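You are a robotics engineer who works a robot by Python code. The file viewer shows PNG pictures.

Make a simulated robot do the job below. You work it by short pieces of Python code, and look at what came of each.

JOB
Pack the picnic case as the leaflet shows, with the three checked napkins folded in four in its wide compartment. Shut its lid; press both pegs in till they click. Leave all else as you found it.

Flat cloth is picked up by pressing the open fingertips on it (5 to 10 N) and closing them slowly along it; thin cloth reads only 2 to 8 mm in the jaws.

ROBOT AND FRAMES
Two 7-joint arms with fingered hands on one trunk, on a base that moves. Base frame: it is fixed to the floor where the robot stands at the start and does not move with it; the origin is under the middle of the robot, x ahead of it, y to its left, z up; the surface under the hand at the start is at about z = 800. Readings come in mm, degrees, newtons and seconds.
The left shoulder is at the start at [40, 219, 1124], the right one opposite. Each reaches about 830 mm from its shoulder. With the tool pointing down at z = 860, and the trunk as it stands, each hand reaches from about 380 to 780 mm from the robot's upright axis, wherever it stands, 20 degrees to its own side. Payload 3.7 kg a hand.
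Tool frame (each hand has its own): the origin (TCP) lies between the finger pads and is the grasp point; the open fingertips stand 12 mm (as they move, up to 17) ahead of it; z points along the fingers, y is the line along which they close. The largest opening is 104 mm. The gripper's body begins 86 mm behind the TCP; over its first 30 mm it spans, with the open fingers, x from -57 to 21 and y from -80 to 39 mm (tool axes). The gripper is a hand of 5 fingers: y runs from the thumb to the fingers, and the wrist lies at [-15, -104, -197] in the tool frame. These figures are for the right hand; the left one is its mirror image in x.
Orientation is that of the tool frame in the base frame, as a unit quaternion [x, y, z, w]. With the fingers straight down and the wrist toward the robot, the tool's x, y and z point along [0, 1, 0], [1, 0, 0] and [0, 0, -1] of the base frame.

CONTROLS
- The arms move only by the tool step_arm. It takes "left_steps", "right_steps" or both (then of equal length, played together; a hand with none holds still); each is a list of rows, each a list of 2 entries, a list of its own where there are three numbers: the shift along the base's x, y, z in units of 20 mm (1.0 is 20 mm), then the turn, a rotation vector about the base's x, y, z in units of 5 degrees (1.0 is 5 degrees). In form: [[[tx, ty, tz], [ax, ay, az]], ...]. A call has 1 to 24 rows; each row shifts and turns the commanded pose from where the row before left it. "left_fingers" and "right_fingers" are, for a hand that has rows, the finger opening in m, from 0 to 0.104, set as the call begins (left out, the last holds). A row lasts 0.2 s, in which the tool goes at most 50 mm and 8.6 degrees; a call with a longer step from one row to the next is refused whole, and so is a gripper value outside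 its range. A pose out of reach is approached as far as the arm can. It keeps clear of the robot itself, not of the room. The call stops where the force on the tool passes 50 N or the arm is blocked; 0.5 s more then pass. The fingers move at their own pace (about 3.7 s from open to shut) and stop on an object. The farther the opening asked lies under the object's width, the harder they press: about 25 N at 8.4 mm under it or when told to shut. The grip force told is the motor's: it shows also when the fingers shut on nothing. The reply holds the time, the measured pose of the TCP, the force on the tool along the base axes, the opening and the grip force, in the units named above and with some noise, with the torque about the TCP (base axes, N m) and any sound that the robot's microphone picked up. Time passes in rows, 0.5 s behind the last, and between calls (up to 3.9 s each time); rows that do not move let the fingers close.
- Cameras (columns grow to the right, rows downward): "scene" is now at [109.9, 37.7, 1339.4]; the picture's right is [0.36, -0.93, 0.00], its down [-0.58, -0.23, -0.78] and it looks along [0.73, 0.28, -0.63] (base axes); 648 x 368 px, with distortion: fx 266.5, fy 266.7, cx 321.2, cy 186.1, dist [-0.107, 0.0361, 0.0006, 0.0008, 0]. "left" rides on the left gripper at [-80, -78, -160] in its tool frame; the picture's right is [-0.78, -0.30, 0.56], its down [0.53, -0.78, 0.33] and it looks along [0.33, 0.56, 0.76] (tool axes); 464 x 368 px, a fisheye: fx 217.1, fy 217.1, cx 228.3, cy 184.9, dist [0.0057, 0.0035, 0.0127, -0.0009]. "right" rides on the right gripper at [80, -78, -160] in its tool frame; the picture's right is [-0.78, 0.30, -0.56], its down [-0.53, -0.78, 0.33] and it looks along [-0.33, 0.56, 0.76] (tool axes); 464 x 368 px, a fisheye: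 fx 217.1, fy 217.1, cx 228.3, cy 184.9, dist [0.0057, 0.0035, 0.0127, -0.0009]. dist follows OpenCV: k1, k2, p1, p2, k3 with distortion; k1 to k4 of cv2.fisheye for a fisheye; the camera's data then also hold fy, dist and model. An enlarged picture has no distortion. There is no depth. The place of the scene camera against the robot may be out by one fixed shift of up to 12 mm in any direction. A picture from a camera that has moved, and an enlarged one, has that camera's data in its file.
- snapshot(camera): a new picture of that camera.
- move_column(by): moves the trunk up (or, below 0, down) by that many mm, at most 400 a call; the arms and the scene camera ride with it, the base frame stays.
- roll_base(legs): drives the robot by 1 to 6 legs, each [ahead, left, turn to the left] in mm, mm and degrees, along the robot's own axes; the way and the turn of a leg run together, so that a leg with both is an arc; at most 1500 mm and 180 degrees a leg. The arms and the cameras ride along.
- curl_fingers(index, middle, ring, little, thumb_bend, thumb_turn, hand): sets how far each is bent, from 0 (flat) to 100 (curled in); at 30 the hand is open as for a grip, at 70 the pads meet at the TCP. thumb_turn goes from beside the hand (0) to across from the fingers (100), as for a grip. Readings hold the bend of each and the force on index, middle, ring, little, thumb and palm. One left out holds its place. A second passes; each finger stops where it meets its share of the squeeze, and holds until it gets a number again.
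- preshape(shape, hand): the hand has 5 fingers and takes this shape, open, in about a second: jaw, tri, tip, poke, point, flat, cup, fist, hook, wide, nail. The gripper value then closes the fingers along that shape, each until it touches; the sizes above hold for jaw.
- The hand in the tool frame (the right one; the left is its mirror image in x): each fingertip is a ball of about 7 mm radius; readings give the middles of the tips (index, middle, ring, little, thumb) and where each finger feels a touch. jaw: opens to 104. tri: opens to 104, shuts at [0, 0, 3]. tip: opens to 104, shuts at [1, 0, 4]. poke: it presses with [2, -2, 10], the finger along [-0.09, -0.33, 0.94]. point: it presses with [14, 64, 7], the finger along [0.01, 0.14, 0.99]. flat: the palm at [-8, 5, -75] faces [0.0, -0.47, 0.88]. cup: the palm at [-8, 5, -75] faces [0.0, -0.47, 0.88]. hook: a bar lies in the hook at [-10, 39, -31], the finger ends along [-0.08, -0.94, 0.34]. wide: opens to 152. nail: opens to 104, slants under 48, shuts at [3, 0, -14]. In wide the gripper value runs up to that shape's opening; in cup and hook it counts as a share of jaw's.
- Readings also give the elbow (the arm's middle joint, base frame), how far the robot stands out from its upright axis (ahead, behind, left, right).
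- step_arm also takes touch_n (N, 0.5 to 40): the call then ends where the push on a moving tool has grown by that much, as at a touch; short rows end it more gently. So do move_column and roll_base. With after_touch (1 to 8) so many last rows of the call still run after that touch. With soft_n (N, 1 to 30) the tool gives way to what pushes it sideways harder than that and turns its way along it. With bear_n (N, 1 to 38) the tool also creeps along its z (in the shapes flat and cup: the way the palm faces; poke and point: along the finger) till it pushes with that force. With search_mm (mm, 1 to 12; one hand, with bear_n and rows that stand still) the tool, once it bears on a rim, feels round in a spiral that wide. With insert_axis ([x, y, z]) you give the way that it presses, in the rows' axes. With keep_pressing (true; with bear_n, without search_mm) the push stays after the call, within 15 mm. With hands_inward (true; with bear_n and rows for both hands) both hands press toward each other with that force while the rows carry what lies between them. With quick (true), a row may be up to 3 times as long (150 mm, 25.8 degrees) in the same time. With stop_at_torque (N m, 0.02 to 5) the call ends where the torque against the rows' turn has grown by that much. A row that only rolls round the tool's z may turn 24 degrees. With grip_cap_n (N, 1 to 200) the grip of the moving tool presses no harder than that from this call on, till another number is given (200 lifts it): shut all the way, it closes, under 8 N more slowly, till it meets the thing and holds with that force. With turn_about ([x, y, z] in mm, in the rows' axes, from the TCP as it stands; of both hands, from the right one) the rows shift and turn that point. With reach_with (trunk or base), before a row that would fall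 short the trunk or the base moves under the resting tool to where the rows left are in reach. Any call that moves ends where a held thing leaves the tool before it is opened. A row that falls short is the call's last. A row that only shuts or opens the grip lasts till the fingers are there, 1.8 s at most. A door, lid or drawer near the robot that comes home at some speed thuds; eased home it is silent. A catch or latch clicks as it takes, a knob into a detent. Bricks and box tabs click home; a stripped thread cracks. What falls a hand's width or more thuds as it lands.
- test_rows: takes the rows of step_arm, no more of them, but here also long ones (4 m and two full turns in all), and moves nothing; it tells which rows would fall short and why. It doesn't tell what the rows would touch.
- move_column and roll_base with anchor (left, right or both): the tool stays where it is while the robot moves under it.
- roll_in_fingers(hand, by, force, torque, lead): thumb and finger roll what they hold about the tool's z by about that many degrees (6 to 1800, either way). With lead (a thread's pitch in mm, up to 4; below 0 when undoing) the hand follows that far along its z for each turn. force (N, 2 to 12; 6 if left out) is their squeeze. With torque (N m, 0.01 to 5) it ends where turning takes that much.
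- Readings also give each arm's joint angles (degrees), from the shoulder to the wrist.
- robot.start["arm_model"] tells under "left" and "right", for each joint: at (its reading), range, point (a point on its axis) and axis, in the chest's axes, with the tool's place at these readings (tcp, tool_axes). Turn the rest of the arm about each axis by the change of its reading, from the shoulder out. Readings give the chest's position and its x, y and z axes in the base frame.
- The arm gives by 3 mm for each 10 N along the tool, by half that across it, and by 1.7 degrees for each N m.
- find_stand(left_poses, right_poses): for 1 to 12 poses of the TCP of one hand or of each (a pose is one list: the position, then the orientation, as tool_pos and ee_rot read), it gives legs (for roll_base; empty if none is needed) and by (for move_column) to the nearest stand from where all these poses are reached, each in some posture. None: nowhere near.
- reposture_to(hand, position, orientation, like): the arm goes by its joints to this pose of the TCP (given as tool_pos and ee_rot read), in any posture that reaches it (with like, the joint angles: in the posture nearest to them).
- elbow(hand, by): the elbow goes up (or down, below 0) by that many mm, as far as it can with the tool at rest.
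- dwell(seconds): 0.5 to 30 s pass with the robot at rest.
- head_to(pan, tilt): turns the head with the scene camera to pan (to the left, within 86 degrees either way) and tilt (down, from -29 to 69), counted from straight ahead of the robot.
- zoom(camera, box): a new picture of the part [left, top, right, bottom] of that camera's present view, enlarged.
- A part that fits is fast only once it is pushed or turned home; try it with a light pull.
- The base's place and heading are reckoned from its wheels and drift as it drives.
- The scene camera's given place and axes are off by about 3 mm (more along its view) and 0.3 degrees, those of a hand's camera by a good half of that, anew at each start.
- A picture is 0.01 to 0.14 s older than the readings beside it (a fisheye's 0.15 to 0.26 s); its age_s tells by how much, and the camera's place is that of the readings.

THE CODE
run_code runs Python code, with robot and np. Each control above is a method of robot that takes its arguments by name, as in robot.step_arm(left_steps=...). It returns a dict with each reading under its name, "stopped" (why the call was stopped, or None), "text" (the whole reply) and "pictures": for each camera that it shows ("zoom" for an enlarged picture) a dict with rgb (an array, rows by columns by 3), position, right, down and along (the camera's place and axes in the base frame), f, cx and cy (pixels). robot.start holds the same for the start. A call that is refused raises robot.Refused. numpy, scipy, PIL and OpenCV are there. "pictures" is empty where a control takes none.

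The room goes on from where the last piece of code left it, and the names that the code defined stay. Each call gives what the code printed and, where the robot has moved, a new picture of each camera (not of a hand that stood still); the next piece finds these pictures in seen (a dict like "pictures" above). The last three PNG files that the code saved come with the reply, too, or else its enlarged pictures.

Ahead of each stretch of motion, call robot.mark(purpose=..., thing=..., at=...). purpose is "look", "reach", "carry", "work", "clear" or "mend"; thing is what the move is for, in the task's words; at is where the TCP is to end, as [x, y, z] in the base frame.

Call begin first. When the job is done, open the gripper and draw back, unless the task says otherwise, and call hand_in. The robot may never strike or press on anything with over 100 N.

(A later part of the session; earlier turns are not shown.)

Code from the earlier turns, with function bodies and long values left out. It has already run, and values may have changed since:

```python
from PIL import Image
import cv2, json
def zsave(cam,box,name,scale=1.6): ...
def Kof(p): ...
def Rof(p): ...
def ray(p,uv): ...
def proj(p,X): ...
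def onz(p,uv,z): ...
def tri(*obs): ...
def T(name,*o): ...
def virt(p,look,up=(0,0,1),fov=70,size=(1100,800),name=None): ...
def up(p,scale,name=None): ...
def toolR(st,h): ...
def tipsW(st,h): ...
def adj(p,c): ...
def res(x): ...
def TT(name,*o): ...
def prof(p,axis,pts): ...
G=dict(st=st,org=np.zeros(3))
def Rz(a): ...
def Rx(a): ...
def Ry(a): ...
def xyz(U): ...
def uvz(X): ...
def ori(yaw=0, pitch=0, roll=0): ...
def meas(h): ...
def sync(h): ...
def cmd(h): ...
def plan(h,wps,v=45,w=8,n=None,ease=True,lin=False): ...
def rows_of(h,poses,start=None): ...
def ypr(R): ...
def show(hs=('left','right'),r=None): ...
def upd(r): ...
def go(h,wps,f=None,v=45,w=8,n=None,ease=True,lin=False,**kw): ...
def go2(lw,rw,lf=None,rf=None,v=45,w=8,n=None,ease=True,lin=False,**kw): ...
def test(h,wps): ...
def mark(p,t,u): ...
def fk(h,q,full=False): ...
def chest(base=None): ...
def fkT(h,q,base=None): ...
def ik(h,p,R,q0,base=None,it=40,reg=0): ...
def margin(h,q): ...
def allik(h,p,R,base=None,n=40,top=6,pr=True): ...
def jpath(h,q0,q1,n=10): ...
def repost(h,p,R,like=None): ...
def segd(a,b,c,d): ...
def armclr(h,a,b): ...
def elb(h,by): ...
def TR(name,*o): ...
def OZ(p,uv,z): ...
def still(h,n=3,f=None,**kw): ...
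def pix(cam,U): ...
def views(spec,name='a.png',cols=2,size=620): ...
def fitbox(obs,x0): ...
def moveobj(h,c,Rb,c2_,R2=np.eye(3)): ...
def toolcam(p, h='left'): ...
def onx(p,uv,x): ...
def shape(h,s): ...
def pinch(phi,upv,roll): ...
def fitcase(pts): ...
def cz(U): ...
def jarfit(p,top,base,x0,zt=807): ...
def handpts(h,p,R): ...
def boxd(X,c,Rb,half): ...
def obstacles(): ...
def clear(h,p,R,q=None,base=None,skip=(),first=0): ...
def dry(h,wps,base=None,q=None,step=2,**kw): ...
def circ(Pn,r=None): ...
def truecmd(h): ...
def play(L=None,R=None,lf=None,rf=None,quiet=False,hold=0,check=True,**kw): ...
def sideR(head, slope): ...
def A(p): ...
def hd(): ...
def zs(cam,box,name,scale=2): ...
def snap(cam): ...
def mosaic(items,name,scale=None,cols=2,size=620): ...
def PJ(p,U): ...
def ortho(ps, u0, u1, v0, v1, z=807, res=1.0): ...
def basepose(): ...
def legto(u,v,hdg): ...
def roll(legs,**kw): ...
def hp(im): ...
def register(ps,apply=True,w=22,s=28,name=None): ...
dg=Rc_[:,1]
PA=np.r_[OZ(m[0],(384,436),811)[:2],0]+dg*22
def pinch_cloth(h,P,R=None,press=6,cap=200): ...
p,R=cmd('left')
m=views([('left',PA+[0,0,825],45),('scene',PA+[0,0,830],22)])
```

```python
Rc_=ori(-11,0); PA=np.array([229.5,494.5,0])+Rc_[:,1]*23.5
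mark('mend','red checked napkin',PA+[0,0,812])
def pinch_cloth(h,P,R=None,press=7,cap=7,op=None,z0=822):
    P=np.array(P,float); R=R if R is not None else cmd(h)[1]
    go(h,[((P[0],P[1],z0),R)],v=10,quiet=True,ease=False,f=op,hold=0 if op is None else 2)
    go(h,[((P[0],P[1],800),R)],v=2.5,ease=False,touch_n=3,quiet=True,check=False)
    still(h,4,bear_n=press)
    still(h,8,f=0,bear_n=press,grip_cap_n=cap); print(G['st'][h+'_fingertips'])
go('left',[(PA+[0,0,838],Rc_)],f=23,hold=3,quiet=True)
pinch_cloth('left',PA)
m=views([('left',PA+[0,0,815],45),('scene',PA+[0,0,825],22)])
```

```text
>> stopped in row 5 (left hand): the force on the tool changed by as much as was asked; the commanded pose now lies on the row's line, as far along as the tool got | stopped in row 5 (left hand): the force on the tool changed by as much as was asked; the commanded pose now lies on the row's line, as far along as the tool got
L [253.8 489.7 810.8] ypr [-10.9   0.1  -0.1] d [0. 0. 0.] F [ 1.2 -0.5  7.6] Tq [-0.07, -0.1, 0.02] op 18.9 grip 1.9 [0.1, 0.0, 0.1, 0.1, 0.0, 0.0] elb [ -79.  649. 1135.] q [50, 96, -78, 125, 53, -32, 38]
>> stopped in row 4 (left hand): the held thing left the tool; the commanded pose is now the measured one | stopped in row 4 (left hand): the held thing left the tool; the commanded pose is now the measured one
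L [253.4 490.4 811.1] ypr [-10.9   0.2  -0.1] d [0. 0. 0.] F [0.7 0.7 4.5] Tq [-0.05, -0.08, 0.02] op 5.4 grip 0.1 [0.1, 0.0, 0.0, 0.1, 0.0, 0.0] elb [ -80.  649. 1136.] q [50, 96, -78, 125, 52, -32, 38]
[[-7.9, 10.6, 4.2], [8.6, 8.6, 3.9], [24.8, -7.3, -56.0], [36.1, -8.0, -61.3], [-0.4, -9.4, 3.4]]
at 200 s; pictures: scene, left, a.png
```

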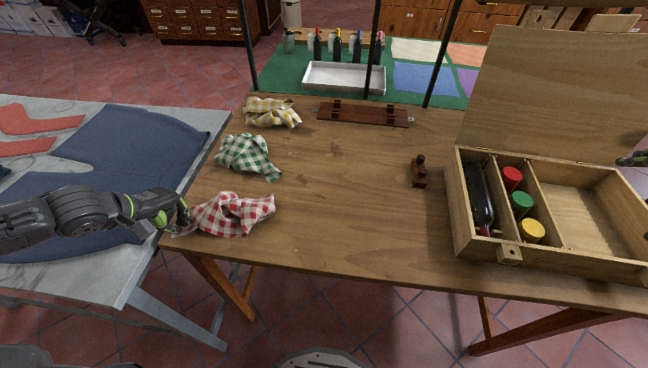

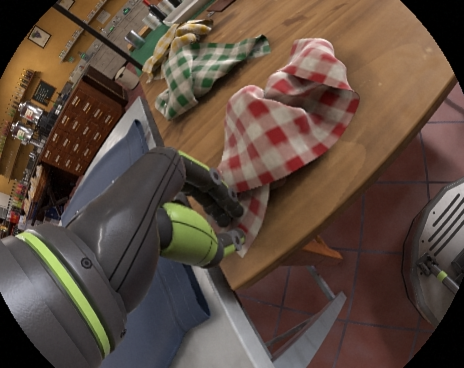

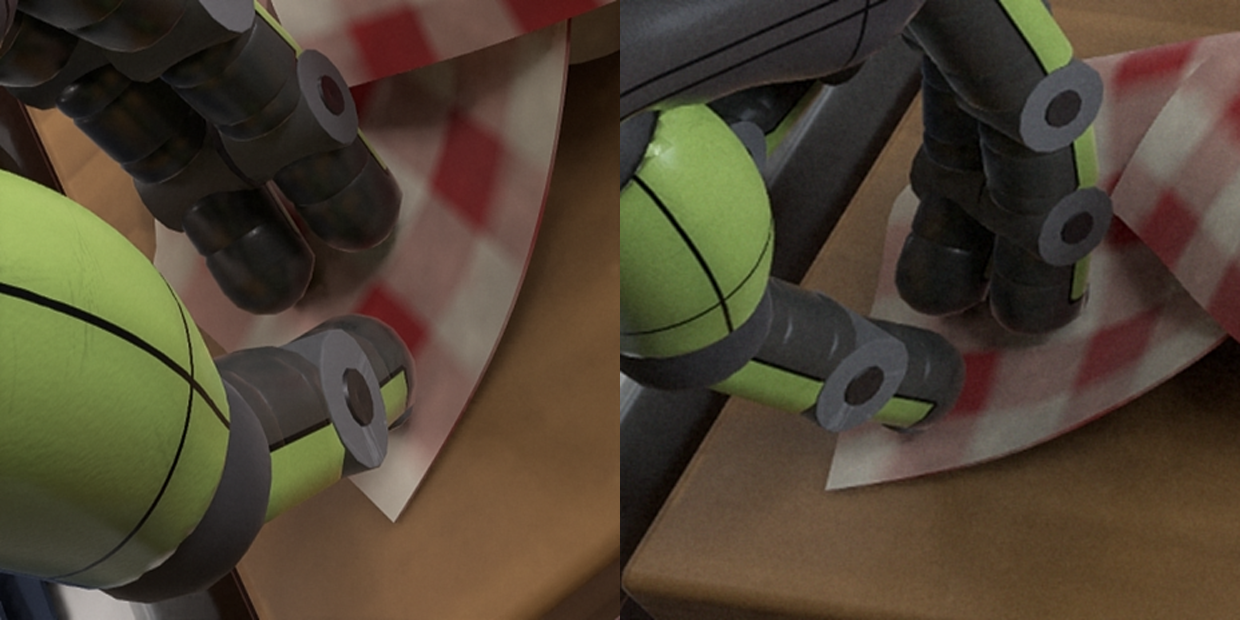

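```python
TR('A',(m[0],(394,521)),(m[1],(826,490))); TR('sq3',(m[0],(470,172)),(m[1],(1110,345))); print(uvz(tipsW(G['st'],'left')))
print(G['last']['text'])
```

```text
A [220.6 493.8 819.1] [1. 1.]
sq3 [252.4 463.2 815.8] [2.3 2.3]
[[262.4 480.6 807. ]
 [263.5 497.2 807.2]
 [250.7 516.3 867. ]
 [252.2 527.5 872.3]
 [244.1 491.8 807.7]]
time: 199.8
left_tool_pos: [55.0, 555.4, 811.1]
left_ee_rot: [0.641, 0.767, 0.001, 0.002]
left_force: [0.4, 0.9, 4.5]
left_mean force: [1.23, 0.31, 5.66]
left_wrist_torque: [-0.02, -0.09, 0.02]
left_opening: 5.4
left_finger_force: 0.1
left_shape: tri
left_bend: [68.0, 69.0, 95.0, 96.0, 68.0, 100.0]
left_finger forces: [0.1, 0.0, 0.0, 0.1, 0.0, 0.0]
left_fingertips: [[-7.9, 10.6, 4.2], [8.6, 8.6, 3.9], [24.8, -7.3, -56.0], [36.1, -8.0, -61.3], [-0.4, -9.4, 3.4]]
left_joint angles: [49.8, 96.3, -77.9, 125.4, 52.4, -32.1, 37.9]
left_elbow: [-313.0, 583.3, 1135.9]
right_tool_pos: [394.9, -189.6, 1029.9]
right_ee_rot: [0.501, 0.838, 0.188, 0.113]
right_force: [-0.5, -0.6, 0.2]
right_mean force: [-0.39, -0.63, 0.12]
right_wrist_torque: [0.05, -0.06, 0.04]
right_opening: 103.9
right_finger_force: 0.1
right_shape: jaw
right_bend: [30.0, 30.0, 30.0, 30.0, 30.0, 97.0]
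right_finger forces: [0.1, 0.0, 0.1, 0.1, 0.0, 0.1]
right_fingertips: [[6.0, 57.9, 2.5], [-11.0, 59.2, 3.9], [-27.8, 59.1, -0.1], [-42.8, 56.9, -19.2], [0.4, -58.9, 2.4]]
right_joint angles: [-28.2, 62.4, 57.5, 123.8, 76.9, -62.2, 4.8]
right_elbow: [31.1, -404.1, 1002.0]
left joints allow a turn about the tool's z of: [0.0, -130.0]
trunk travel left (down, up): [-360.0, 112.0]
robot x, y, heading: [-147.9, 74.6, 21.6]
stands out: [470.0, 370.0, 600.0, 570.0]
chest position: [-144.8, 72.1, 1122.2]
chest axes: [[0.9295, 0.3688, 0.0007], [-0.3688, 0.9295, 0.0003], [-0.0005, -0.0006, 1.0]]
head pan, tilt: [8.1, 50.0]
stopped in row 4 (left hand): the held thing left the tool; the commanded pose is now the measured one
at 200 s; pictures: none, as the robot has not moved
```

```python
p,R=cmd('left')
Rc_=ori(-6,1.5); PA=np.array([222,494.5,0])+Rc_[:,1]*31
go('left',[(PA+[-6,0,862],Rc_)],v=18,quiet=True)
shape('left','tip')
go('left',[(PA+[0,0,850],Rc_)],f=36,n=10,quiet=True)
m=views([('left',PA+[0,0,815],55),('scene',PA+[0,0,825],25)])
print(G['st']['left_fingertips'],G['st']['left_opening'])
```

```text
[[-0.7, 54.1, 4.3], [9.3, -5.3, -44.4], [25.4, -6.7, -56.5], [36.7, -7.8, -62.4], [0.4, -57.2, 1.7]] 95.9
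[[0.1, 25.1, 4.1], [9.1, -3.5, -47.4], [25.4, -6.7, -56.5], [36.7, -7.8, -62.4], [-0.2, -26.3, 2.9]] 35.8
at 206 s; pictures: scene, left, a.png
```

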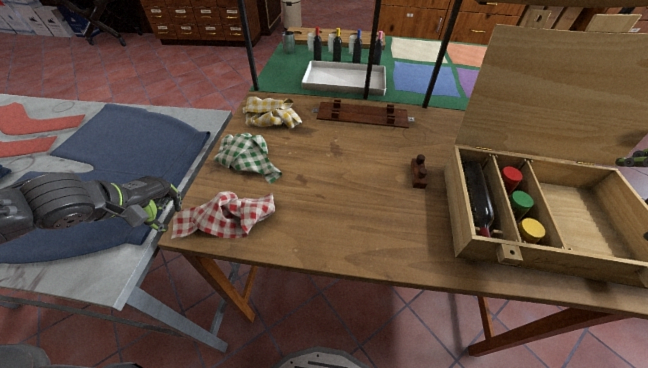

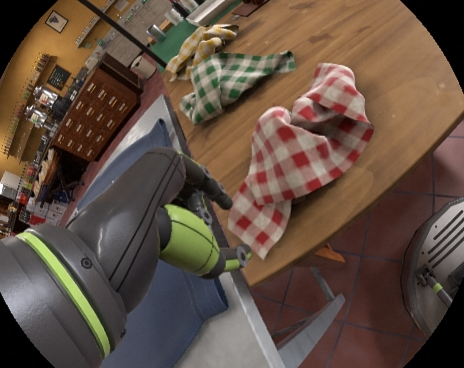

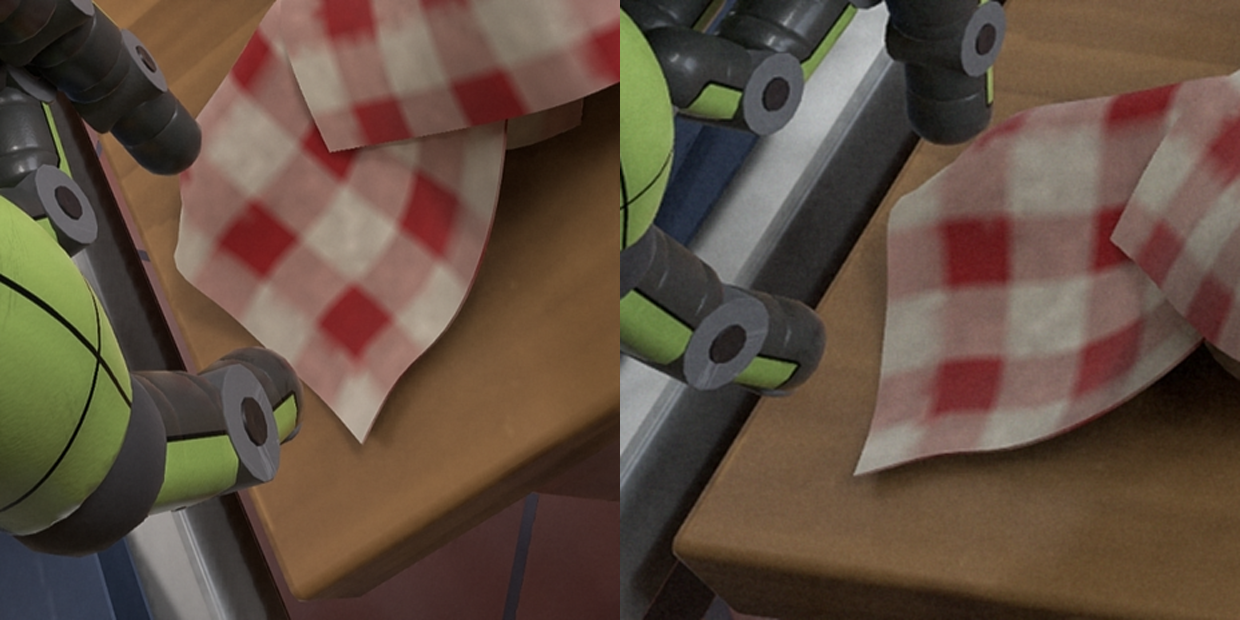

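```python
cA=TR('A',(m[0],(362,444)),(m[1],(854,476))); s1=TR('sq1',(m[0],(355,321)),(m[1],(967,384))); s2=TR('sq2',(m[0],(257,240)),(m[1],(977,252))); cB=TR('B',(m[0],(330,152)),(m[1],(1111,241))); s4=TR('w',(m[0],(340,225)),(m[1],(1048,300)))
d=(s2*.35+s4*.65-cA); d[2]=0; d/=np.linalg.norm(d); yaw=np.degrees(np.arctan2(d[1],d[0])); print(yaw)
Rc_=ori(yaw,1.6); PA=cA*[1,1,0]+d*(25.7+8)
go('left',[(PA+[0,0,822],Rc_)],v=10,quiet=True,ease=False)
go('left',[(PA+[0,0,800],Rc_)],v=2.5,ease=False,touch_n=3,quiet=True,check=False)
still('left',4,bear_n=8); print(G['st']['left_fingertips'],G['st']['left_mean force'])
m=views([('left',PA+[0,0,810],45),('scene',PA+[0,0,820],22)])
```

```text
A [218.5 491.1 821.5] [0.6 0.6]
sq1 [239.4 482.4 818.7] [1.4 1.4]
sq2 [263.8 491.7 822.1] [1.9 1.9]
B [272.1 470.7 818.1] [1.9 1.9]
w [257.7 476.  818.6] [2. 2.]
-13.059084351205888
>> stopped in row 6 (left hand): the force on the tool changed by as much as was asked; the commanded pose now lies on the row's line, as far along as the tool got | stopped in row 6 (left hand): the force on the tool changed by as much as was asked; the commanded pose now lies on the row's line, as far along as the tool got
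L [251.5 483.3 810.7] ypr [-12.9   1.3   0.1] d [0. 0. 0.] F [-0.8  0.8  7.1] Tq [-0.01, 0.05, -0.04] op 36.2 grip 0.0 [0.0, 0.0, 0.0, 0.1, 4.6, 0.1] elb [ -81.  649. 1137.] q [48, 96, -77, 126, 50, -30, 38]
[[0.1, 25.1, 4.1], [9.1, -3.5, -47.4], [25.4, -6.7, -56.5], [36.7, -7.8, -62.4], [-0.2, -26.3, 2.9]] [-0.74, 0.69, 5.85]
at 210 s; pictures: scene, left, a.png
```

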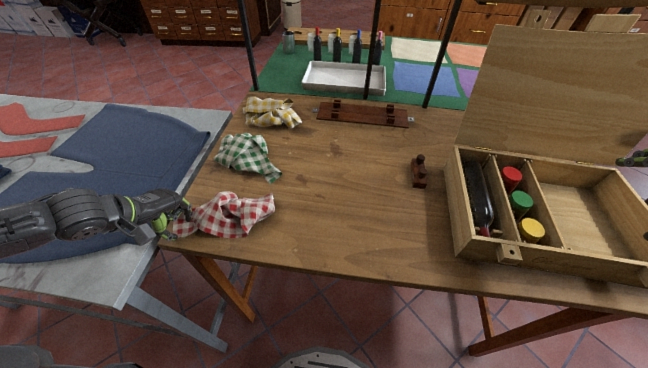

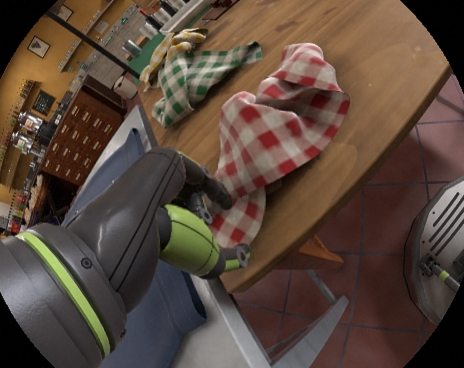

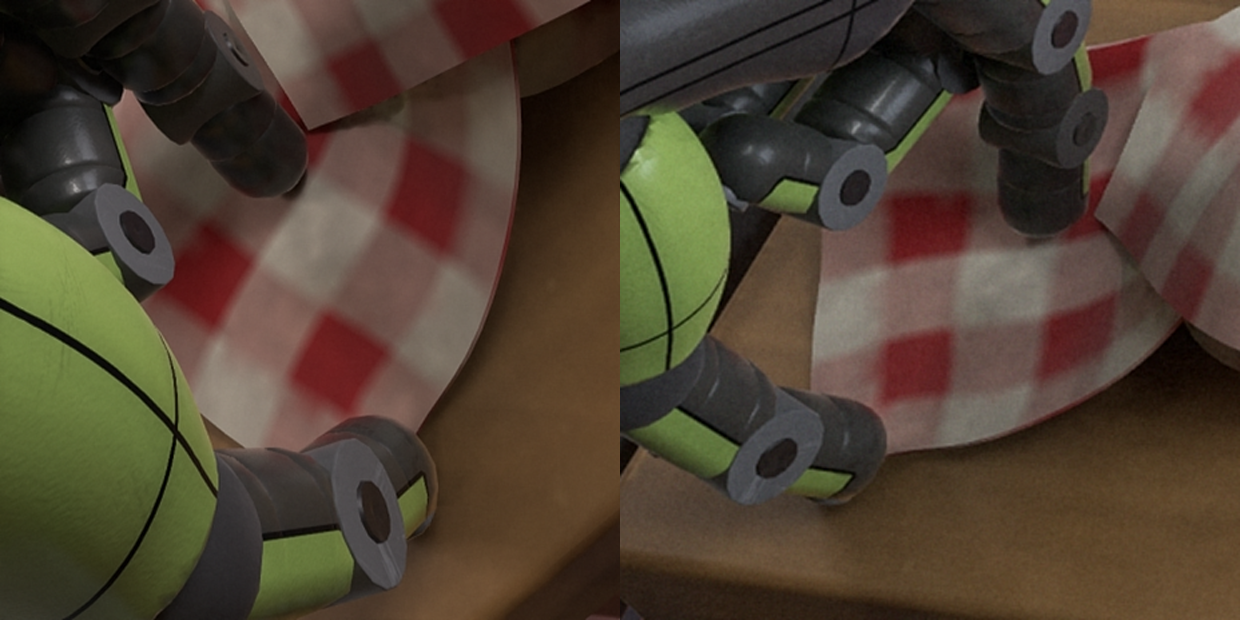

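```python
still('left',12,f=0,bear_n=8,grip_cap_n=7); print(G['st']['left_fingertips'])
m=views([('left',PA+[0,0,810],45),('scene',PA+[0,0,820],22)])
```

```text
L [252.8 482.6 810.6] ypr [-12.9   1.6   0.1] d [0. 0. 0.] F [-0.1  0.3  8.8] Tq [-0.02, -0.06, 0.02] op 0.9 grip 6.9 [0.0, 0.0, 0.1, 0.1, 0.1, 0.0] elb [ -80.  649. 1137.] q [48, 96, -77, 126, 50, -30, 39]
[[-1.2, 7.7, 2.3], [9.0, -2.3, -58.7], [25.0, -5.7, -65.9], [36.8, -5.1, -69.6], [-0.1, -0.9, 2.3]]
at 214 s; pictures: scene, left, a.png
```

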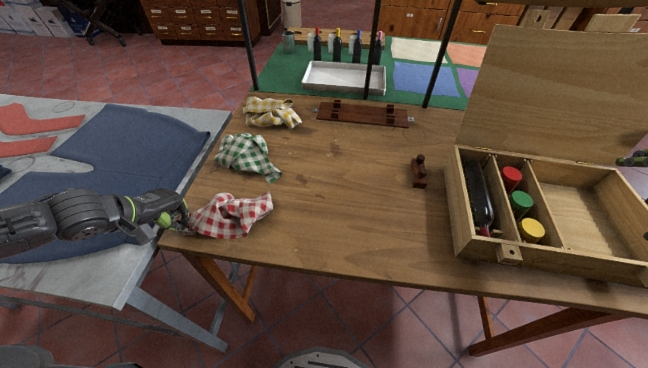

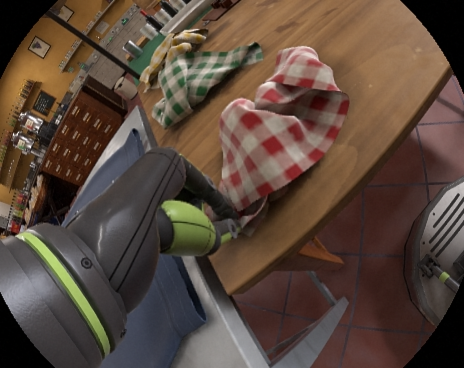

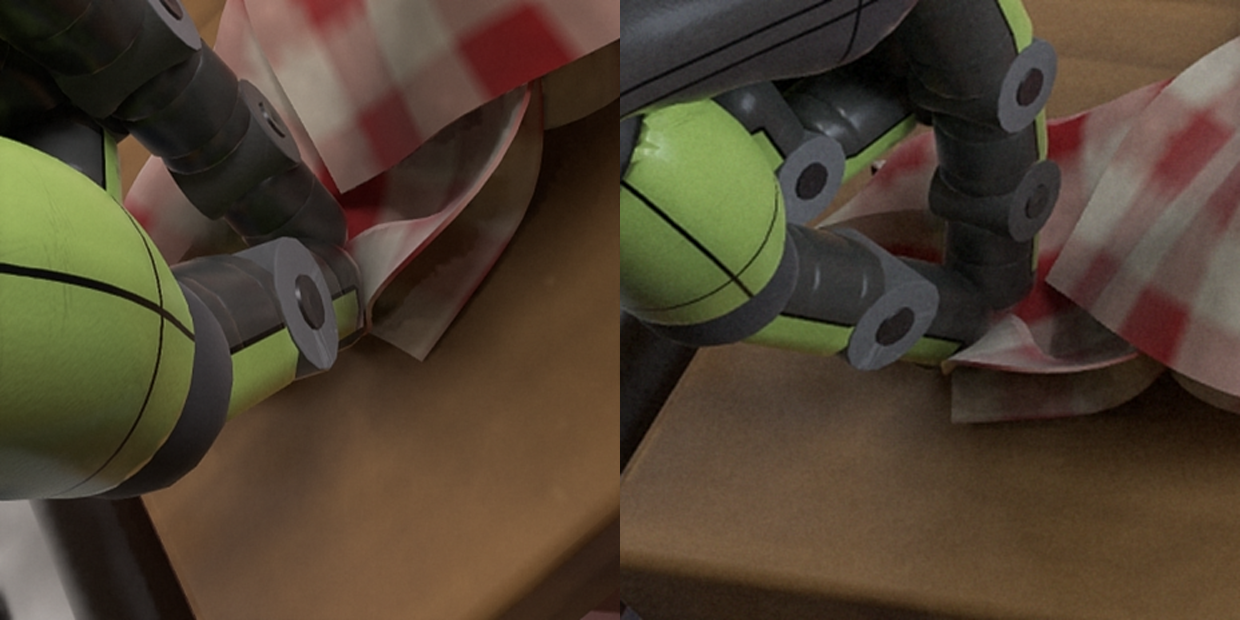

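```python
TR('tip',(m[0],(422,361)),(m[1],(952,422)))
still('left',2,f=0,grip_cap_n=200); print(G['st']['left_fingertips'])
p,R=cmd('left')
mark('work','red checked napkin',p+[0,0,40])
go('left',[p+[0,0,40]],v=10); print(G['st']['left_fingertips'])
m=views([('left',PA+[0,0,835],50),('scene',PA+[0,0,840],25)])
```

```text
tip [233.3 474.7 812.2] [2.1 2.1]
L [252.9 482.8 810.3] ypr [-12.9   1.6   0.1] d [ 0.2  0.2 -0.3] F [1.1 0.4 7.4] Tq [0.0, -0.05, 0.02] op 1.1 grip 25.1 [0.1, 0.1, 0.1, 0.1, 0.0, 0.0] elb [ -80.  649. 1137.] q [48, 96, -77, 126, 50, -30, 39]
[[-2.0, 7.7, 3.1], [8.9, -1.5, -57.7], [25.4, -4.2, -64.3], [37.1, -6.6, -69.6], [2.0, 0.9, 0.2]]
L [251.5 483.8 845.9] ypr [-12.9   1.2   0.2] d [-1.2  1.2 -4.7] F [-0.3  0.1  0. ] Tq [-0.0, -0.03, 0.0] op 2.3 grip 2.9 [0.0, 0.1, 0.0, 0.0, 0.0, 0.1] elb [ -93.  647. 1150.] q [50, 100, -72, 129, 60, -34, 32]
[[-3.8, 7.8, 3.0], [8.6, -0.8, -60.4], [24.3, -2.7, -66.7], [36.2, -5.5, -72.4], [1.3, -0.6, 1.8]]
at 217 s; pictures: scene, left, a.png
```

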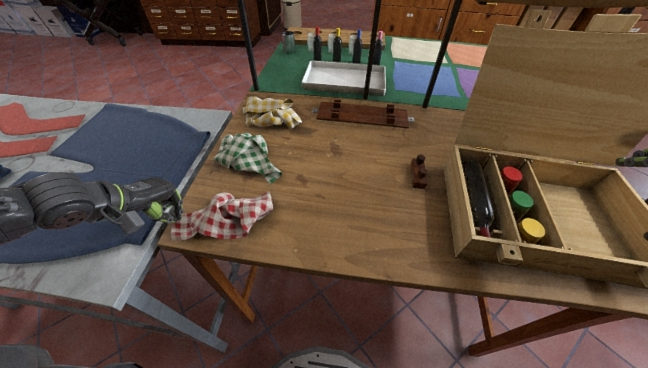

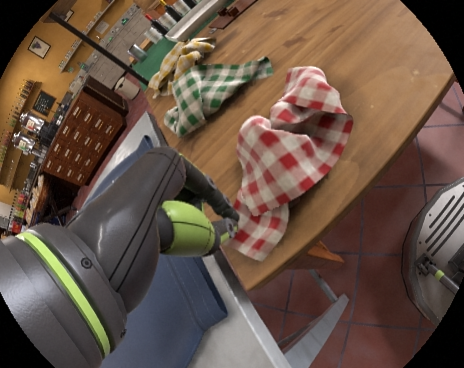

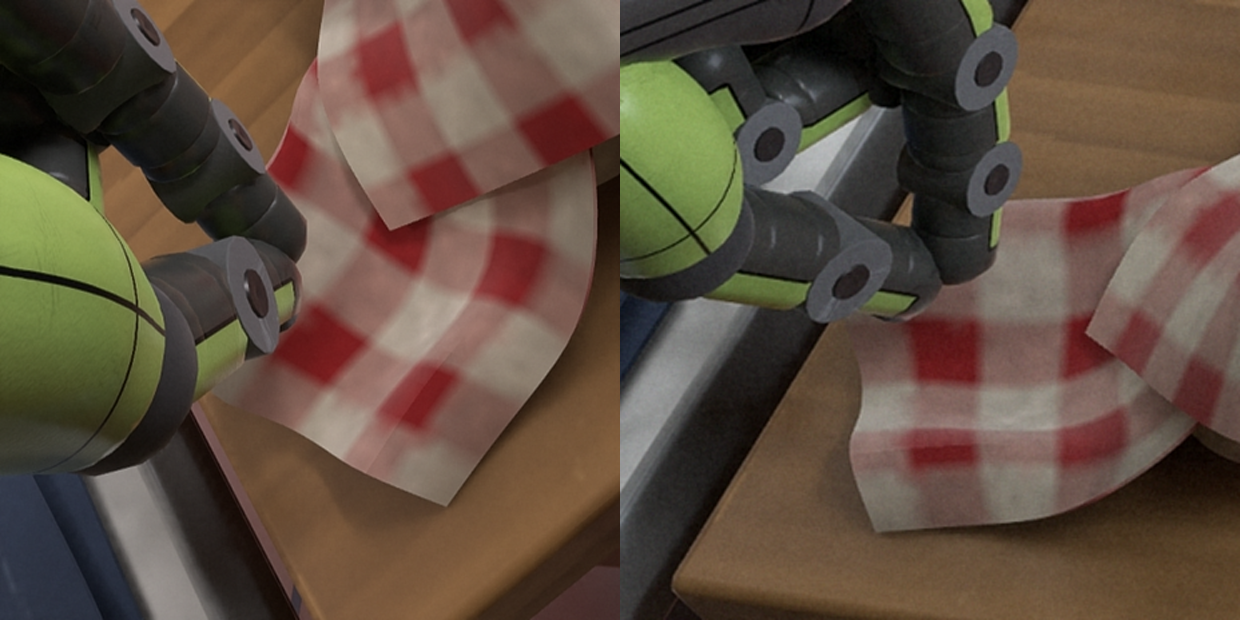

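```python
cA=TR('A',(m[0],(447,505)),(m[1],(876,532))); s1=TR('sq1',(m[0],(420,398)),(m[1],(941,453))); s2=TR('sq2',(m[0],(322,345)),(m[1],(944,350))); cB=TR('B',(m[0],(390,230)),(m[1],(1087,335))); s3=TR('sq3',(m[0],(510,268)),(m[1],(1090,440))); s5=TR('sq5',(m[0],(288,162)),(m[1],(1095,213)))
def topv(ps,c,half,z=807,res=4,name='a.png',grid=20,marks=()):
    O=ortho(ps,c[0]-half,c[0]+half,c[1]-half,c[1]+half,z,res).copy()
    f=lambda u_,v_:(int((c[1]+half-v_)*res),int((c[0]+half-u_)*res))
    for u_ in range(int(np.ceil((c[0]-half)/grid)*grid),int(c[0]+half),grid):
        cv2.putText(O,str(u_),(2,f(u_,0)[1]+4),0,.42,(255,255,0),1,cv2.LINE_AA)
        for v_ in range(int(np.ceil((c[1]-half)/grid)*grid),int(c[1]+half),grid): cv2.drawMarker(O,f(u_,v_),(0,255,255),cv2.MARKER_CROSS,5,1)
    for v_ in range(int(np.ceil((c[1]-half)/grid)*grid),int(c[1]+half),grid): cv2.putText(O,str(v_),(f(0,v_)[0]-13,12),0,.42,(255,255,0),1,cv2.LINE_AA)
    for q in marks: cv2.circle(O,f(q[0],q[1]),int(7*res),(0,0,255),1,cv2.LINE_AA)
    if name: Image.fromarray(O).save(name)
    return O
ns=zs('scene',[160,180,285,250],None)
topv([ns],(280,450),100,z=818,res=5);
```

```text
A [218.  489.6 815.2] [0.9 0.9]
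sq1 [231.7 481.7 821.1] [1.1 1.1]
sq2 [250.7 491.1 821.8] [1.8 1.8]
B [261.8 471.5 814.5] [1.6 1.6]
sq3 [239.2 457.8 818.8] [1.3 1.3]
sq5 [284.4 478.9 819.5] [2.1 2.1]
at 217 s; pictures: a.png
```

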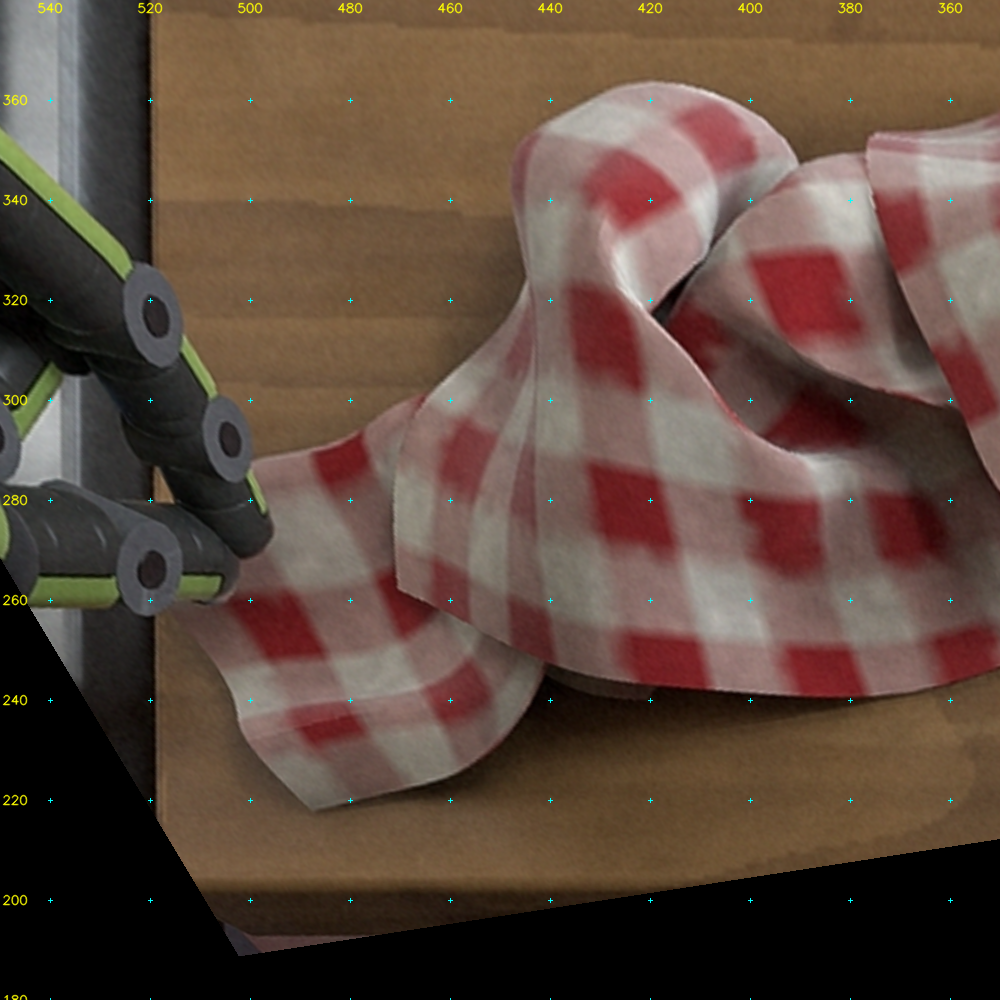

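```python
Rc_=ori(2,1.0); PA=np.array([255.5,487.5,0])
mark('mend','red checked napkin',PA+[0,0,811])
go('left',[(PA+[0,0,843],Rc_)],f=39,n=9,quiet=True)
go('left',[(PA+[0,0,819],Rc_)],v=10,quiet=True,ease=False)
go('left',[(PA+[0,0,800],Rc_)],v=2.5,ease=False,touch_n=3,quiet=True,check=False)
still('left',4,bear_n=8); print(G['st']['left_fingertips'],G['st']['left_mean force'])
m0=views([('left',PA+[0,0,810],45),('scene',PA+[0,0,820],22)],'a.png')
still('left',12,f=0,bear_n=8,grip_cap_n=7); print(G['st']['left_fingertips'])
m=views([('left',PA+[0,0,810],45),('scene',PA+[0,0,820],22)],'b.png')
```

```text
>> stopped in row 4 (left hand): the force on the tool changed by as much as was asked; the commanded pose now lies on the row's line, as far along as the tool got | stopped in row 4 (left hand): the force on the tool changed by as much as was asked; the commanded pose now lies on the row's line, as far along as the tool got
L [254.7 488.8 810.6] ypr [ 1.7  1.2 -0.2] d [0. 0. 0.] F [-1.   0.5  7.6] Tq [0.01, -0.01, 0.04] op 37.3 grip 0.1 [0.0, 0.0, 0.1, 0.0, 0.8, 0.0] elb [ -73.  649. 1131.] q [48, 95, -77, 129, 36, -41, 63]
[[-0.3, 27.3, 4.1], [9.4, -3.3, -47.7], [25.1, -6.5, -56.1], [37.4, -8.2, -61.2], [0.0, -27.9, 3.8]] [-0.78, 0.09, 6.4]
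L [255.6 488.4 810.2] ypr [ 1.7  1.4 -0.2] d [0. 0. 0.] F [ 0.7 -0.1  8. ] Tq [0.01, -0.13, 0.03] op 4.7 grip 7.1 [0.0, 0.0, 0.0, 0.0, 0.1, 0.1] elb [ -73.  649. 1131.] q [48, 95, -77, 129, 36, -40, 63]
[[-0.9, 11.9, 2.2], [8.3, -1.8, -59.3], [25.1, -4.4, -66.2], [37.3, -5.5, -70.3], [0.4, -2.8, 3.2]]
at 227 s; pictures: scene, left, a.png, b.png
```

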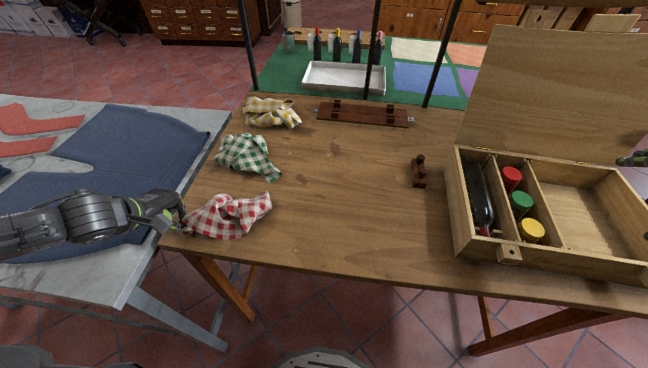

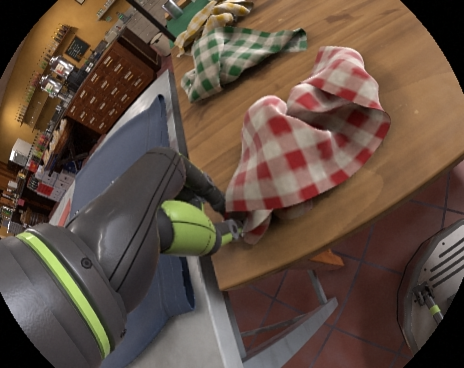

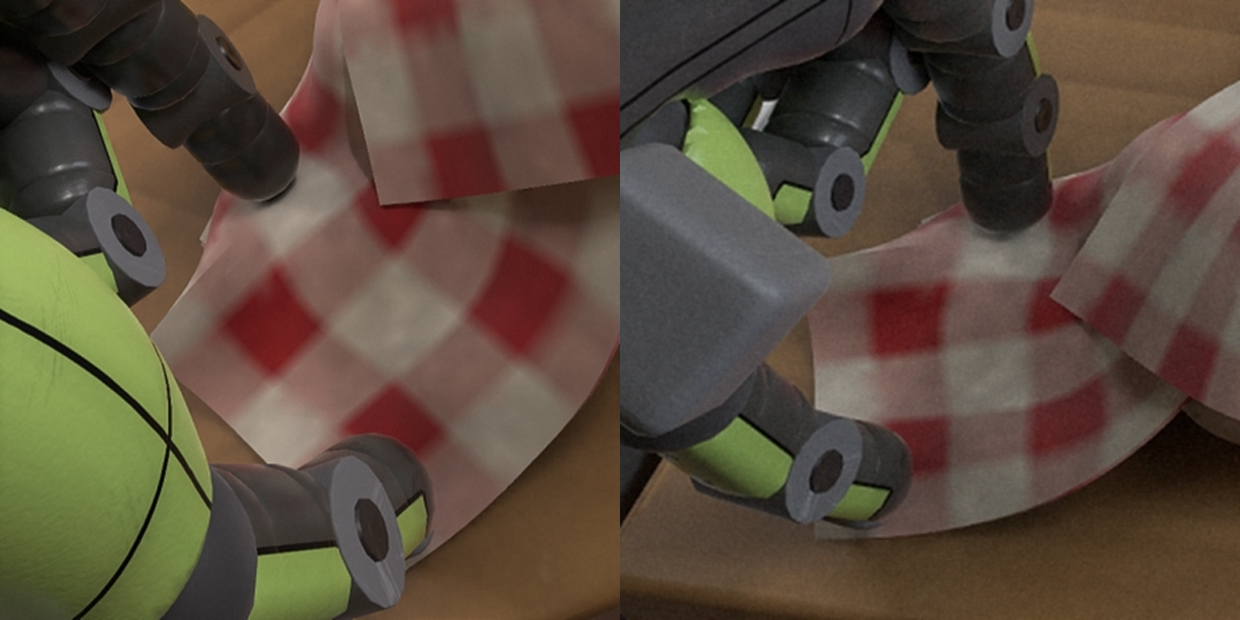

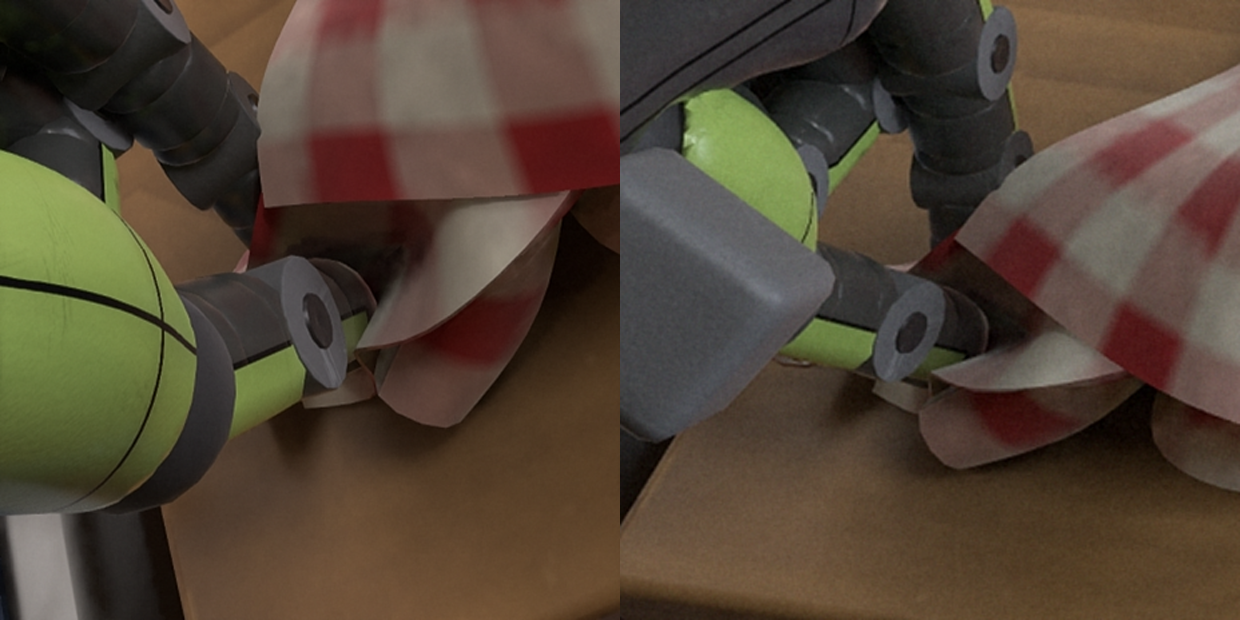

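```python
still('left',2,f=0,grip_cap_n=200,quiet=True)
p,R=cmd('left')
mark('work','red checked napkin',(380,230,1180))
go('left',[p+[4,-4,50]],v=12); print(G['st']['left_fingertips'])
m=views([('left',PA+[0,0,845],60),('scene',PA+[0,0,850],30)])
```

```text
L [258.6 484.5 856.5] ypr [ 1.7  1.  -0.2] d [-1.1  0.2 -3.7] F [-0.3 -0.1  0. ] Tq [0.02, -0.03, 0.01] op 2.3 grip 25.2 [0.0, 0.1, 0.0, 0.0, 0.1, 0.0] elb [ -84.  648. 1142.] q [51, 98, -71, 132, 48, -46, 56]
[[-0.8, 10.5, 3.2], [9.7, -2.3, -58.3], [25.6, -4.3, -65.9], [36.3, -5.3, -70.3], [-0.7, -2.2, 2.8]]
at 229 s; pictures: scene, left, a.png
```

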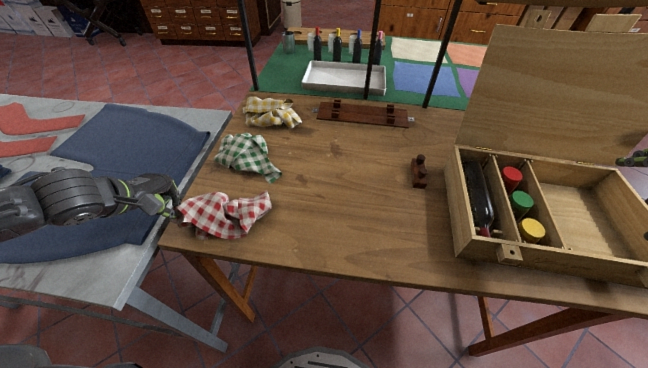

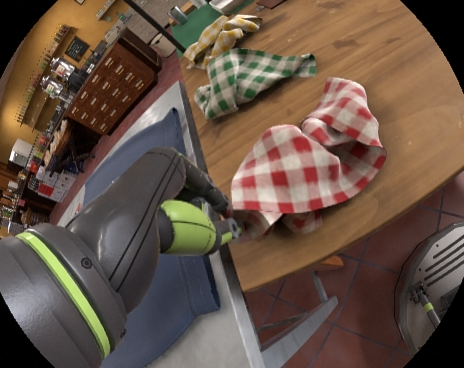

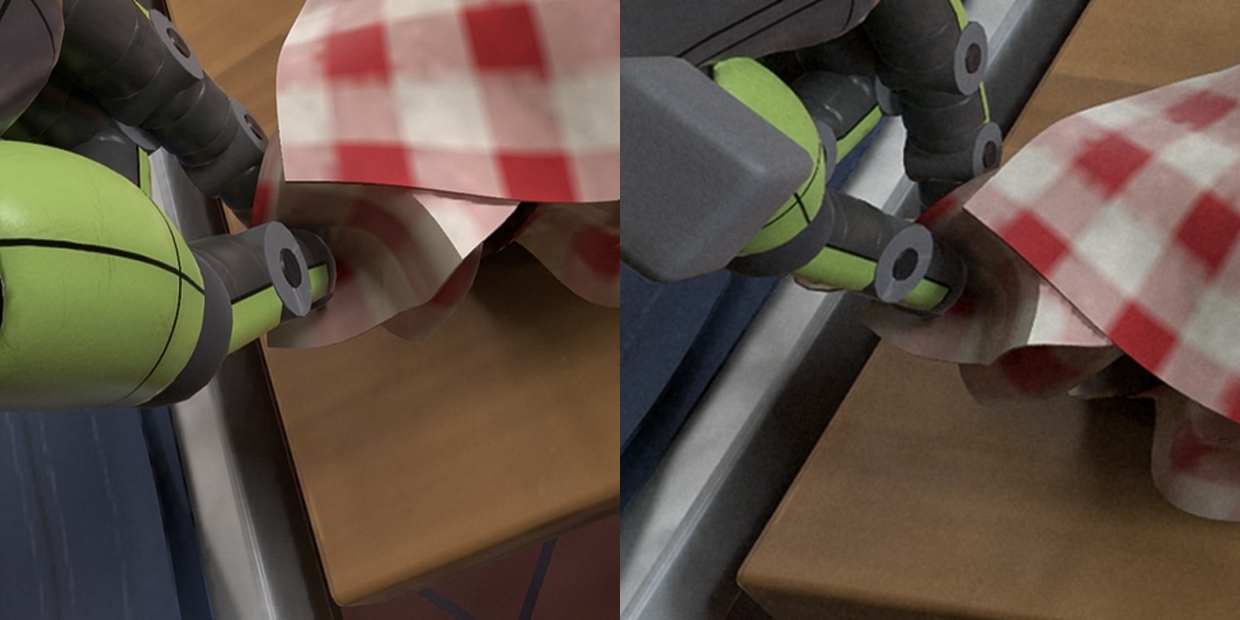

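```python
sync('left'); sync('right')
def inR(h,slope=45,yaw=0):
    # pinch line level along `yaw`; fingers lean inward
    return ori(yaw,0,-(90-slope) if h=='left' else (90-slope))
shape('right','tip')
lw=[((275,465,960),ori(-3,0,-10)),((310,400,1100),ori(-8,0,-28)),((360,300,1190),inR('left',45,-10)),((380,230,1200),inR('left',40,-10))]
rw=[((330,-200,1020),ori(15,12,20)),((350,20,985),inR('right',45,10))]
go2(lw,rw,rf=40,v=30,w=5,hold=3)
a=zs('scene',[170,10,450,260],'a.png'); b=zs('right',[60,20,340,300],'b.png',2.2)
```

```text
[[0.3, 57.5, 2.1], [-8.1, -3.3, -45.7], [-25.0, -7.1, -52.0], [-38.3, -8.3, -56.8], [0.4, -58.9, 2.4]] 103.3
L [ 380.6  230.4 1199.4] ypr [-10.2  -0.1 -50.1] d [ 0.6  0.4 -0.6] F [ 0.9 -0.  -0.8] Tq [-0.06, 0.04, -0.09] op 2.2 grip 24.9 [0.1, 0.0, 0.0, 0.0, 0.0, 0.0] elb [ 150.  563. 1121.] q [86, 49, -45, 99, 99, -72, 59]
R [350.7  20.4 985.6] ypr [10.4  0.3 45. ] d [0.7 0.4 0.6] F [-0.7 -0.3  0.5] Tq [-0.07, -0.06, -0.05] op 39.6 grip 0.1 [0.0, 0.1, 0.0, 0.1, 0.1, 0.1] elb [ 104. -341. 1257.] q [-47, 130, 34, 120, 102, -4, 62]
at 236 s; pictures: scene, right, left, a.png, b.png
```

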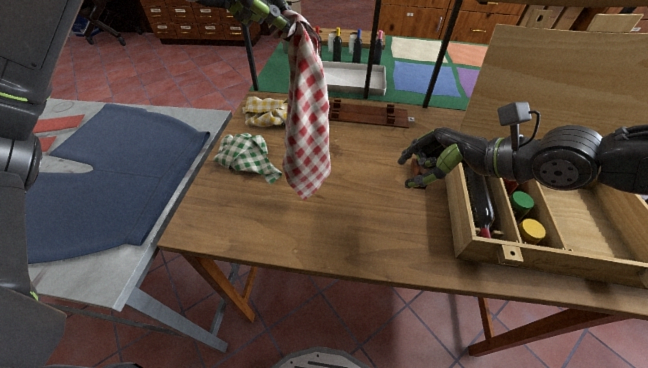

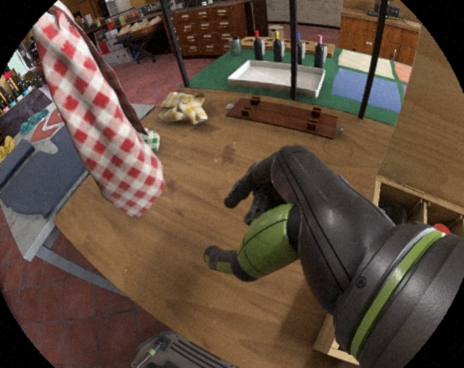

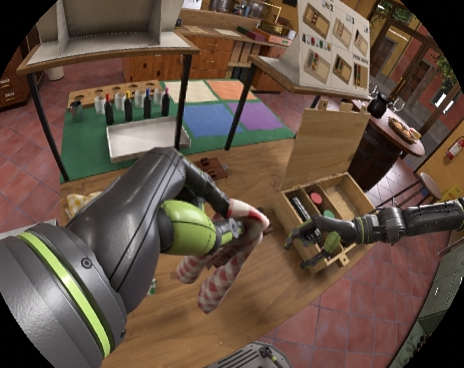

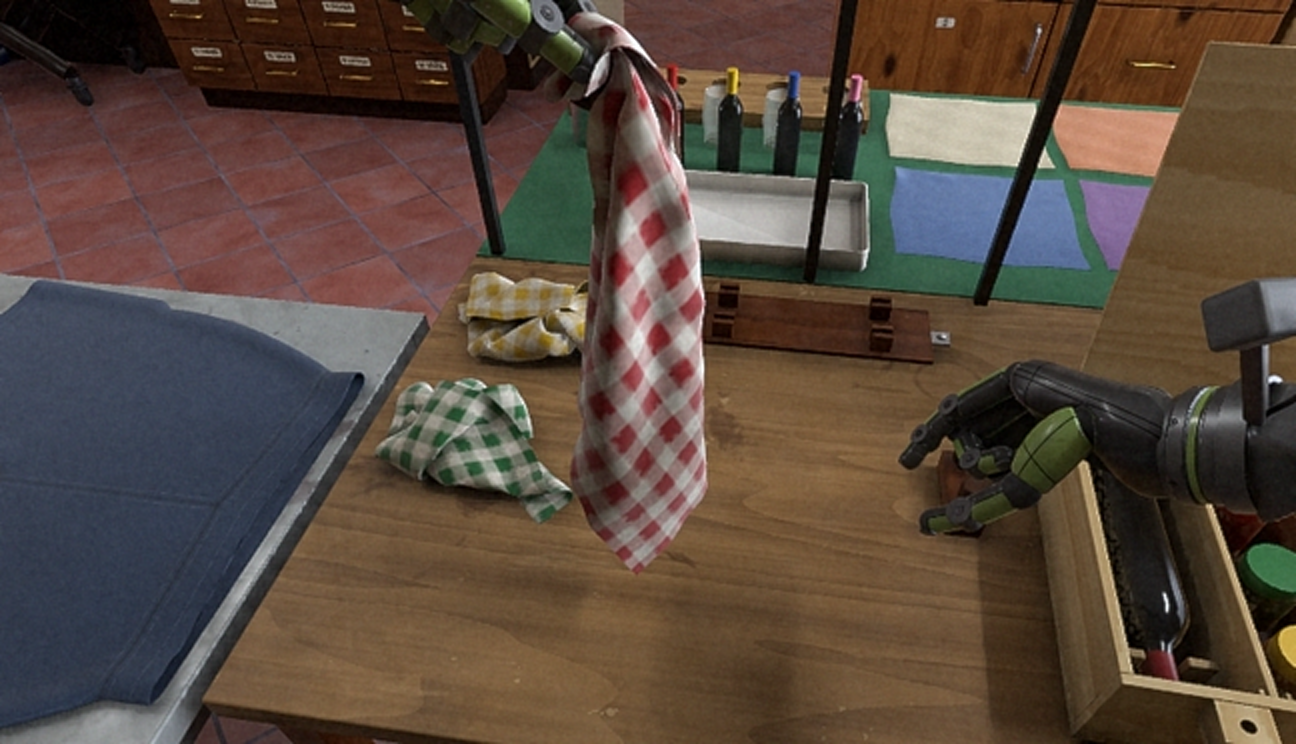

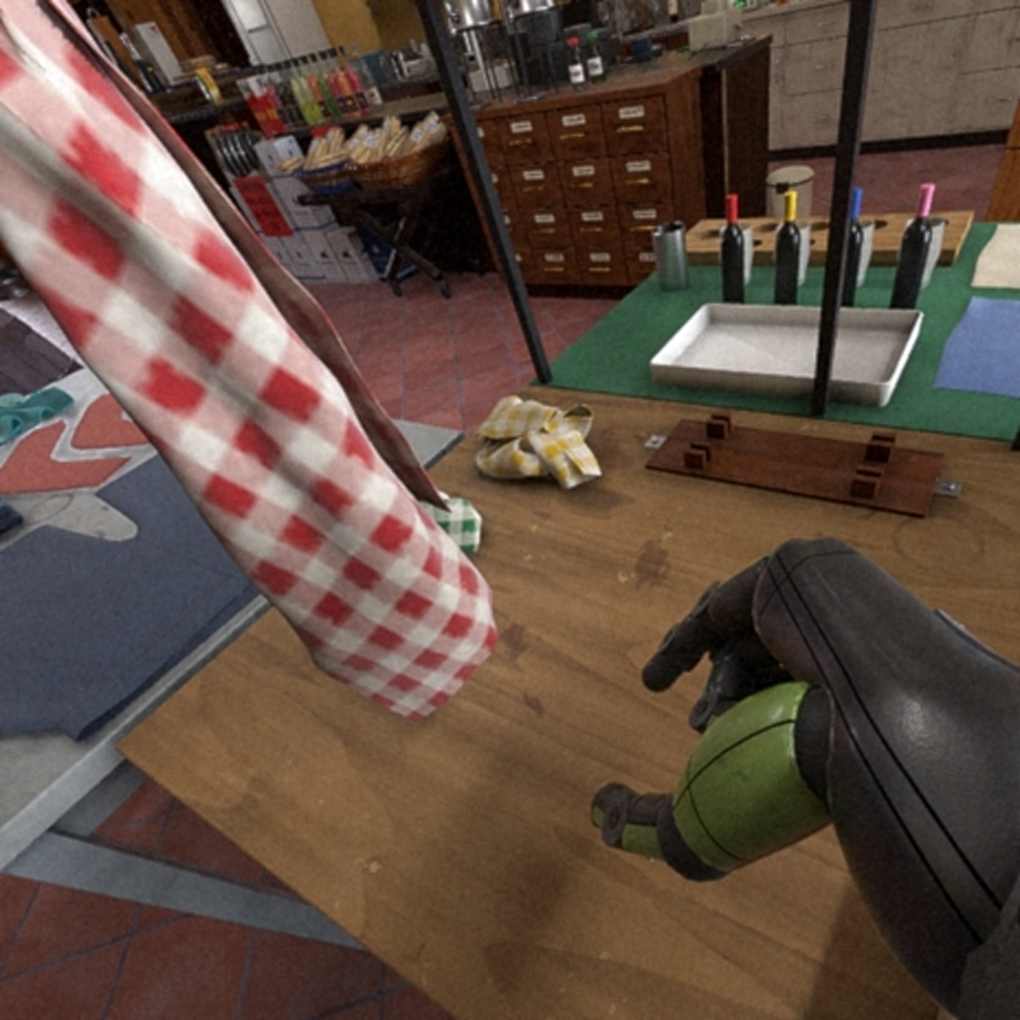

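```python
m=views([('scene',(385,215,930),55),('right',(400,220,940),55),('left',(385,220,930),55),('scene',(380,225,1170),40)],size=700)
```

```text
at 237 s; pictures: a.png
```

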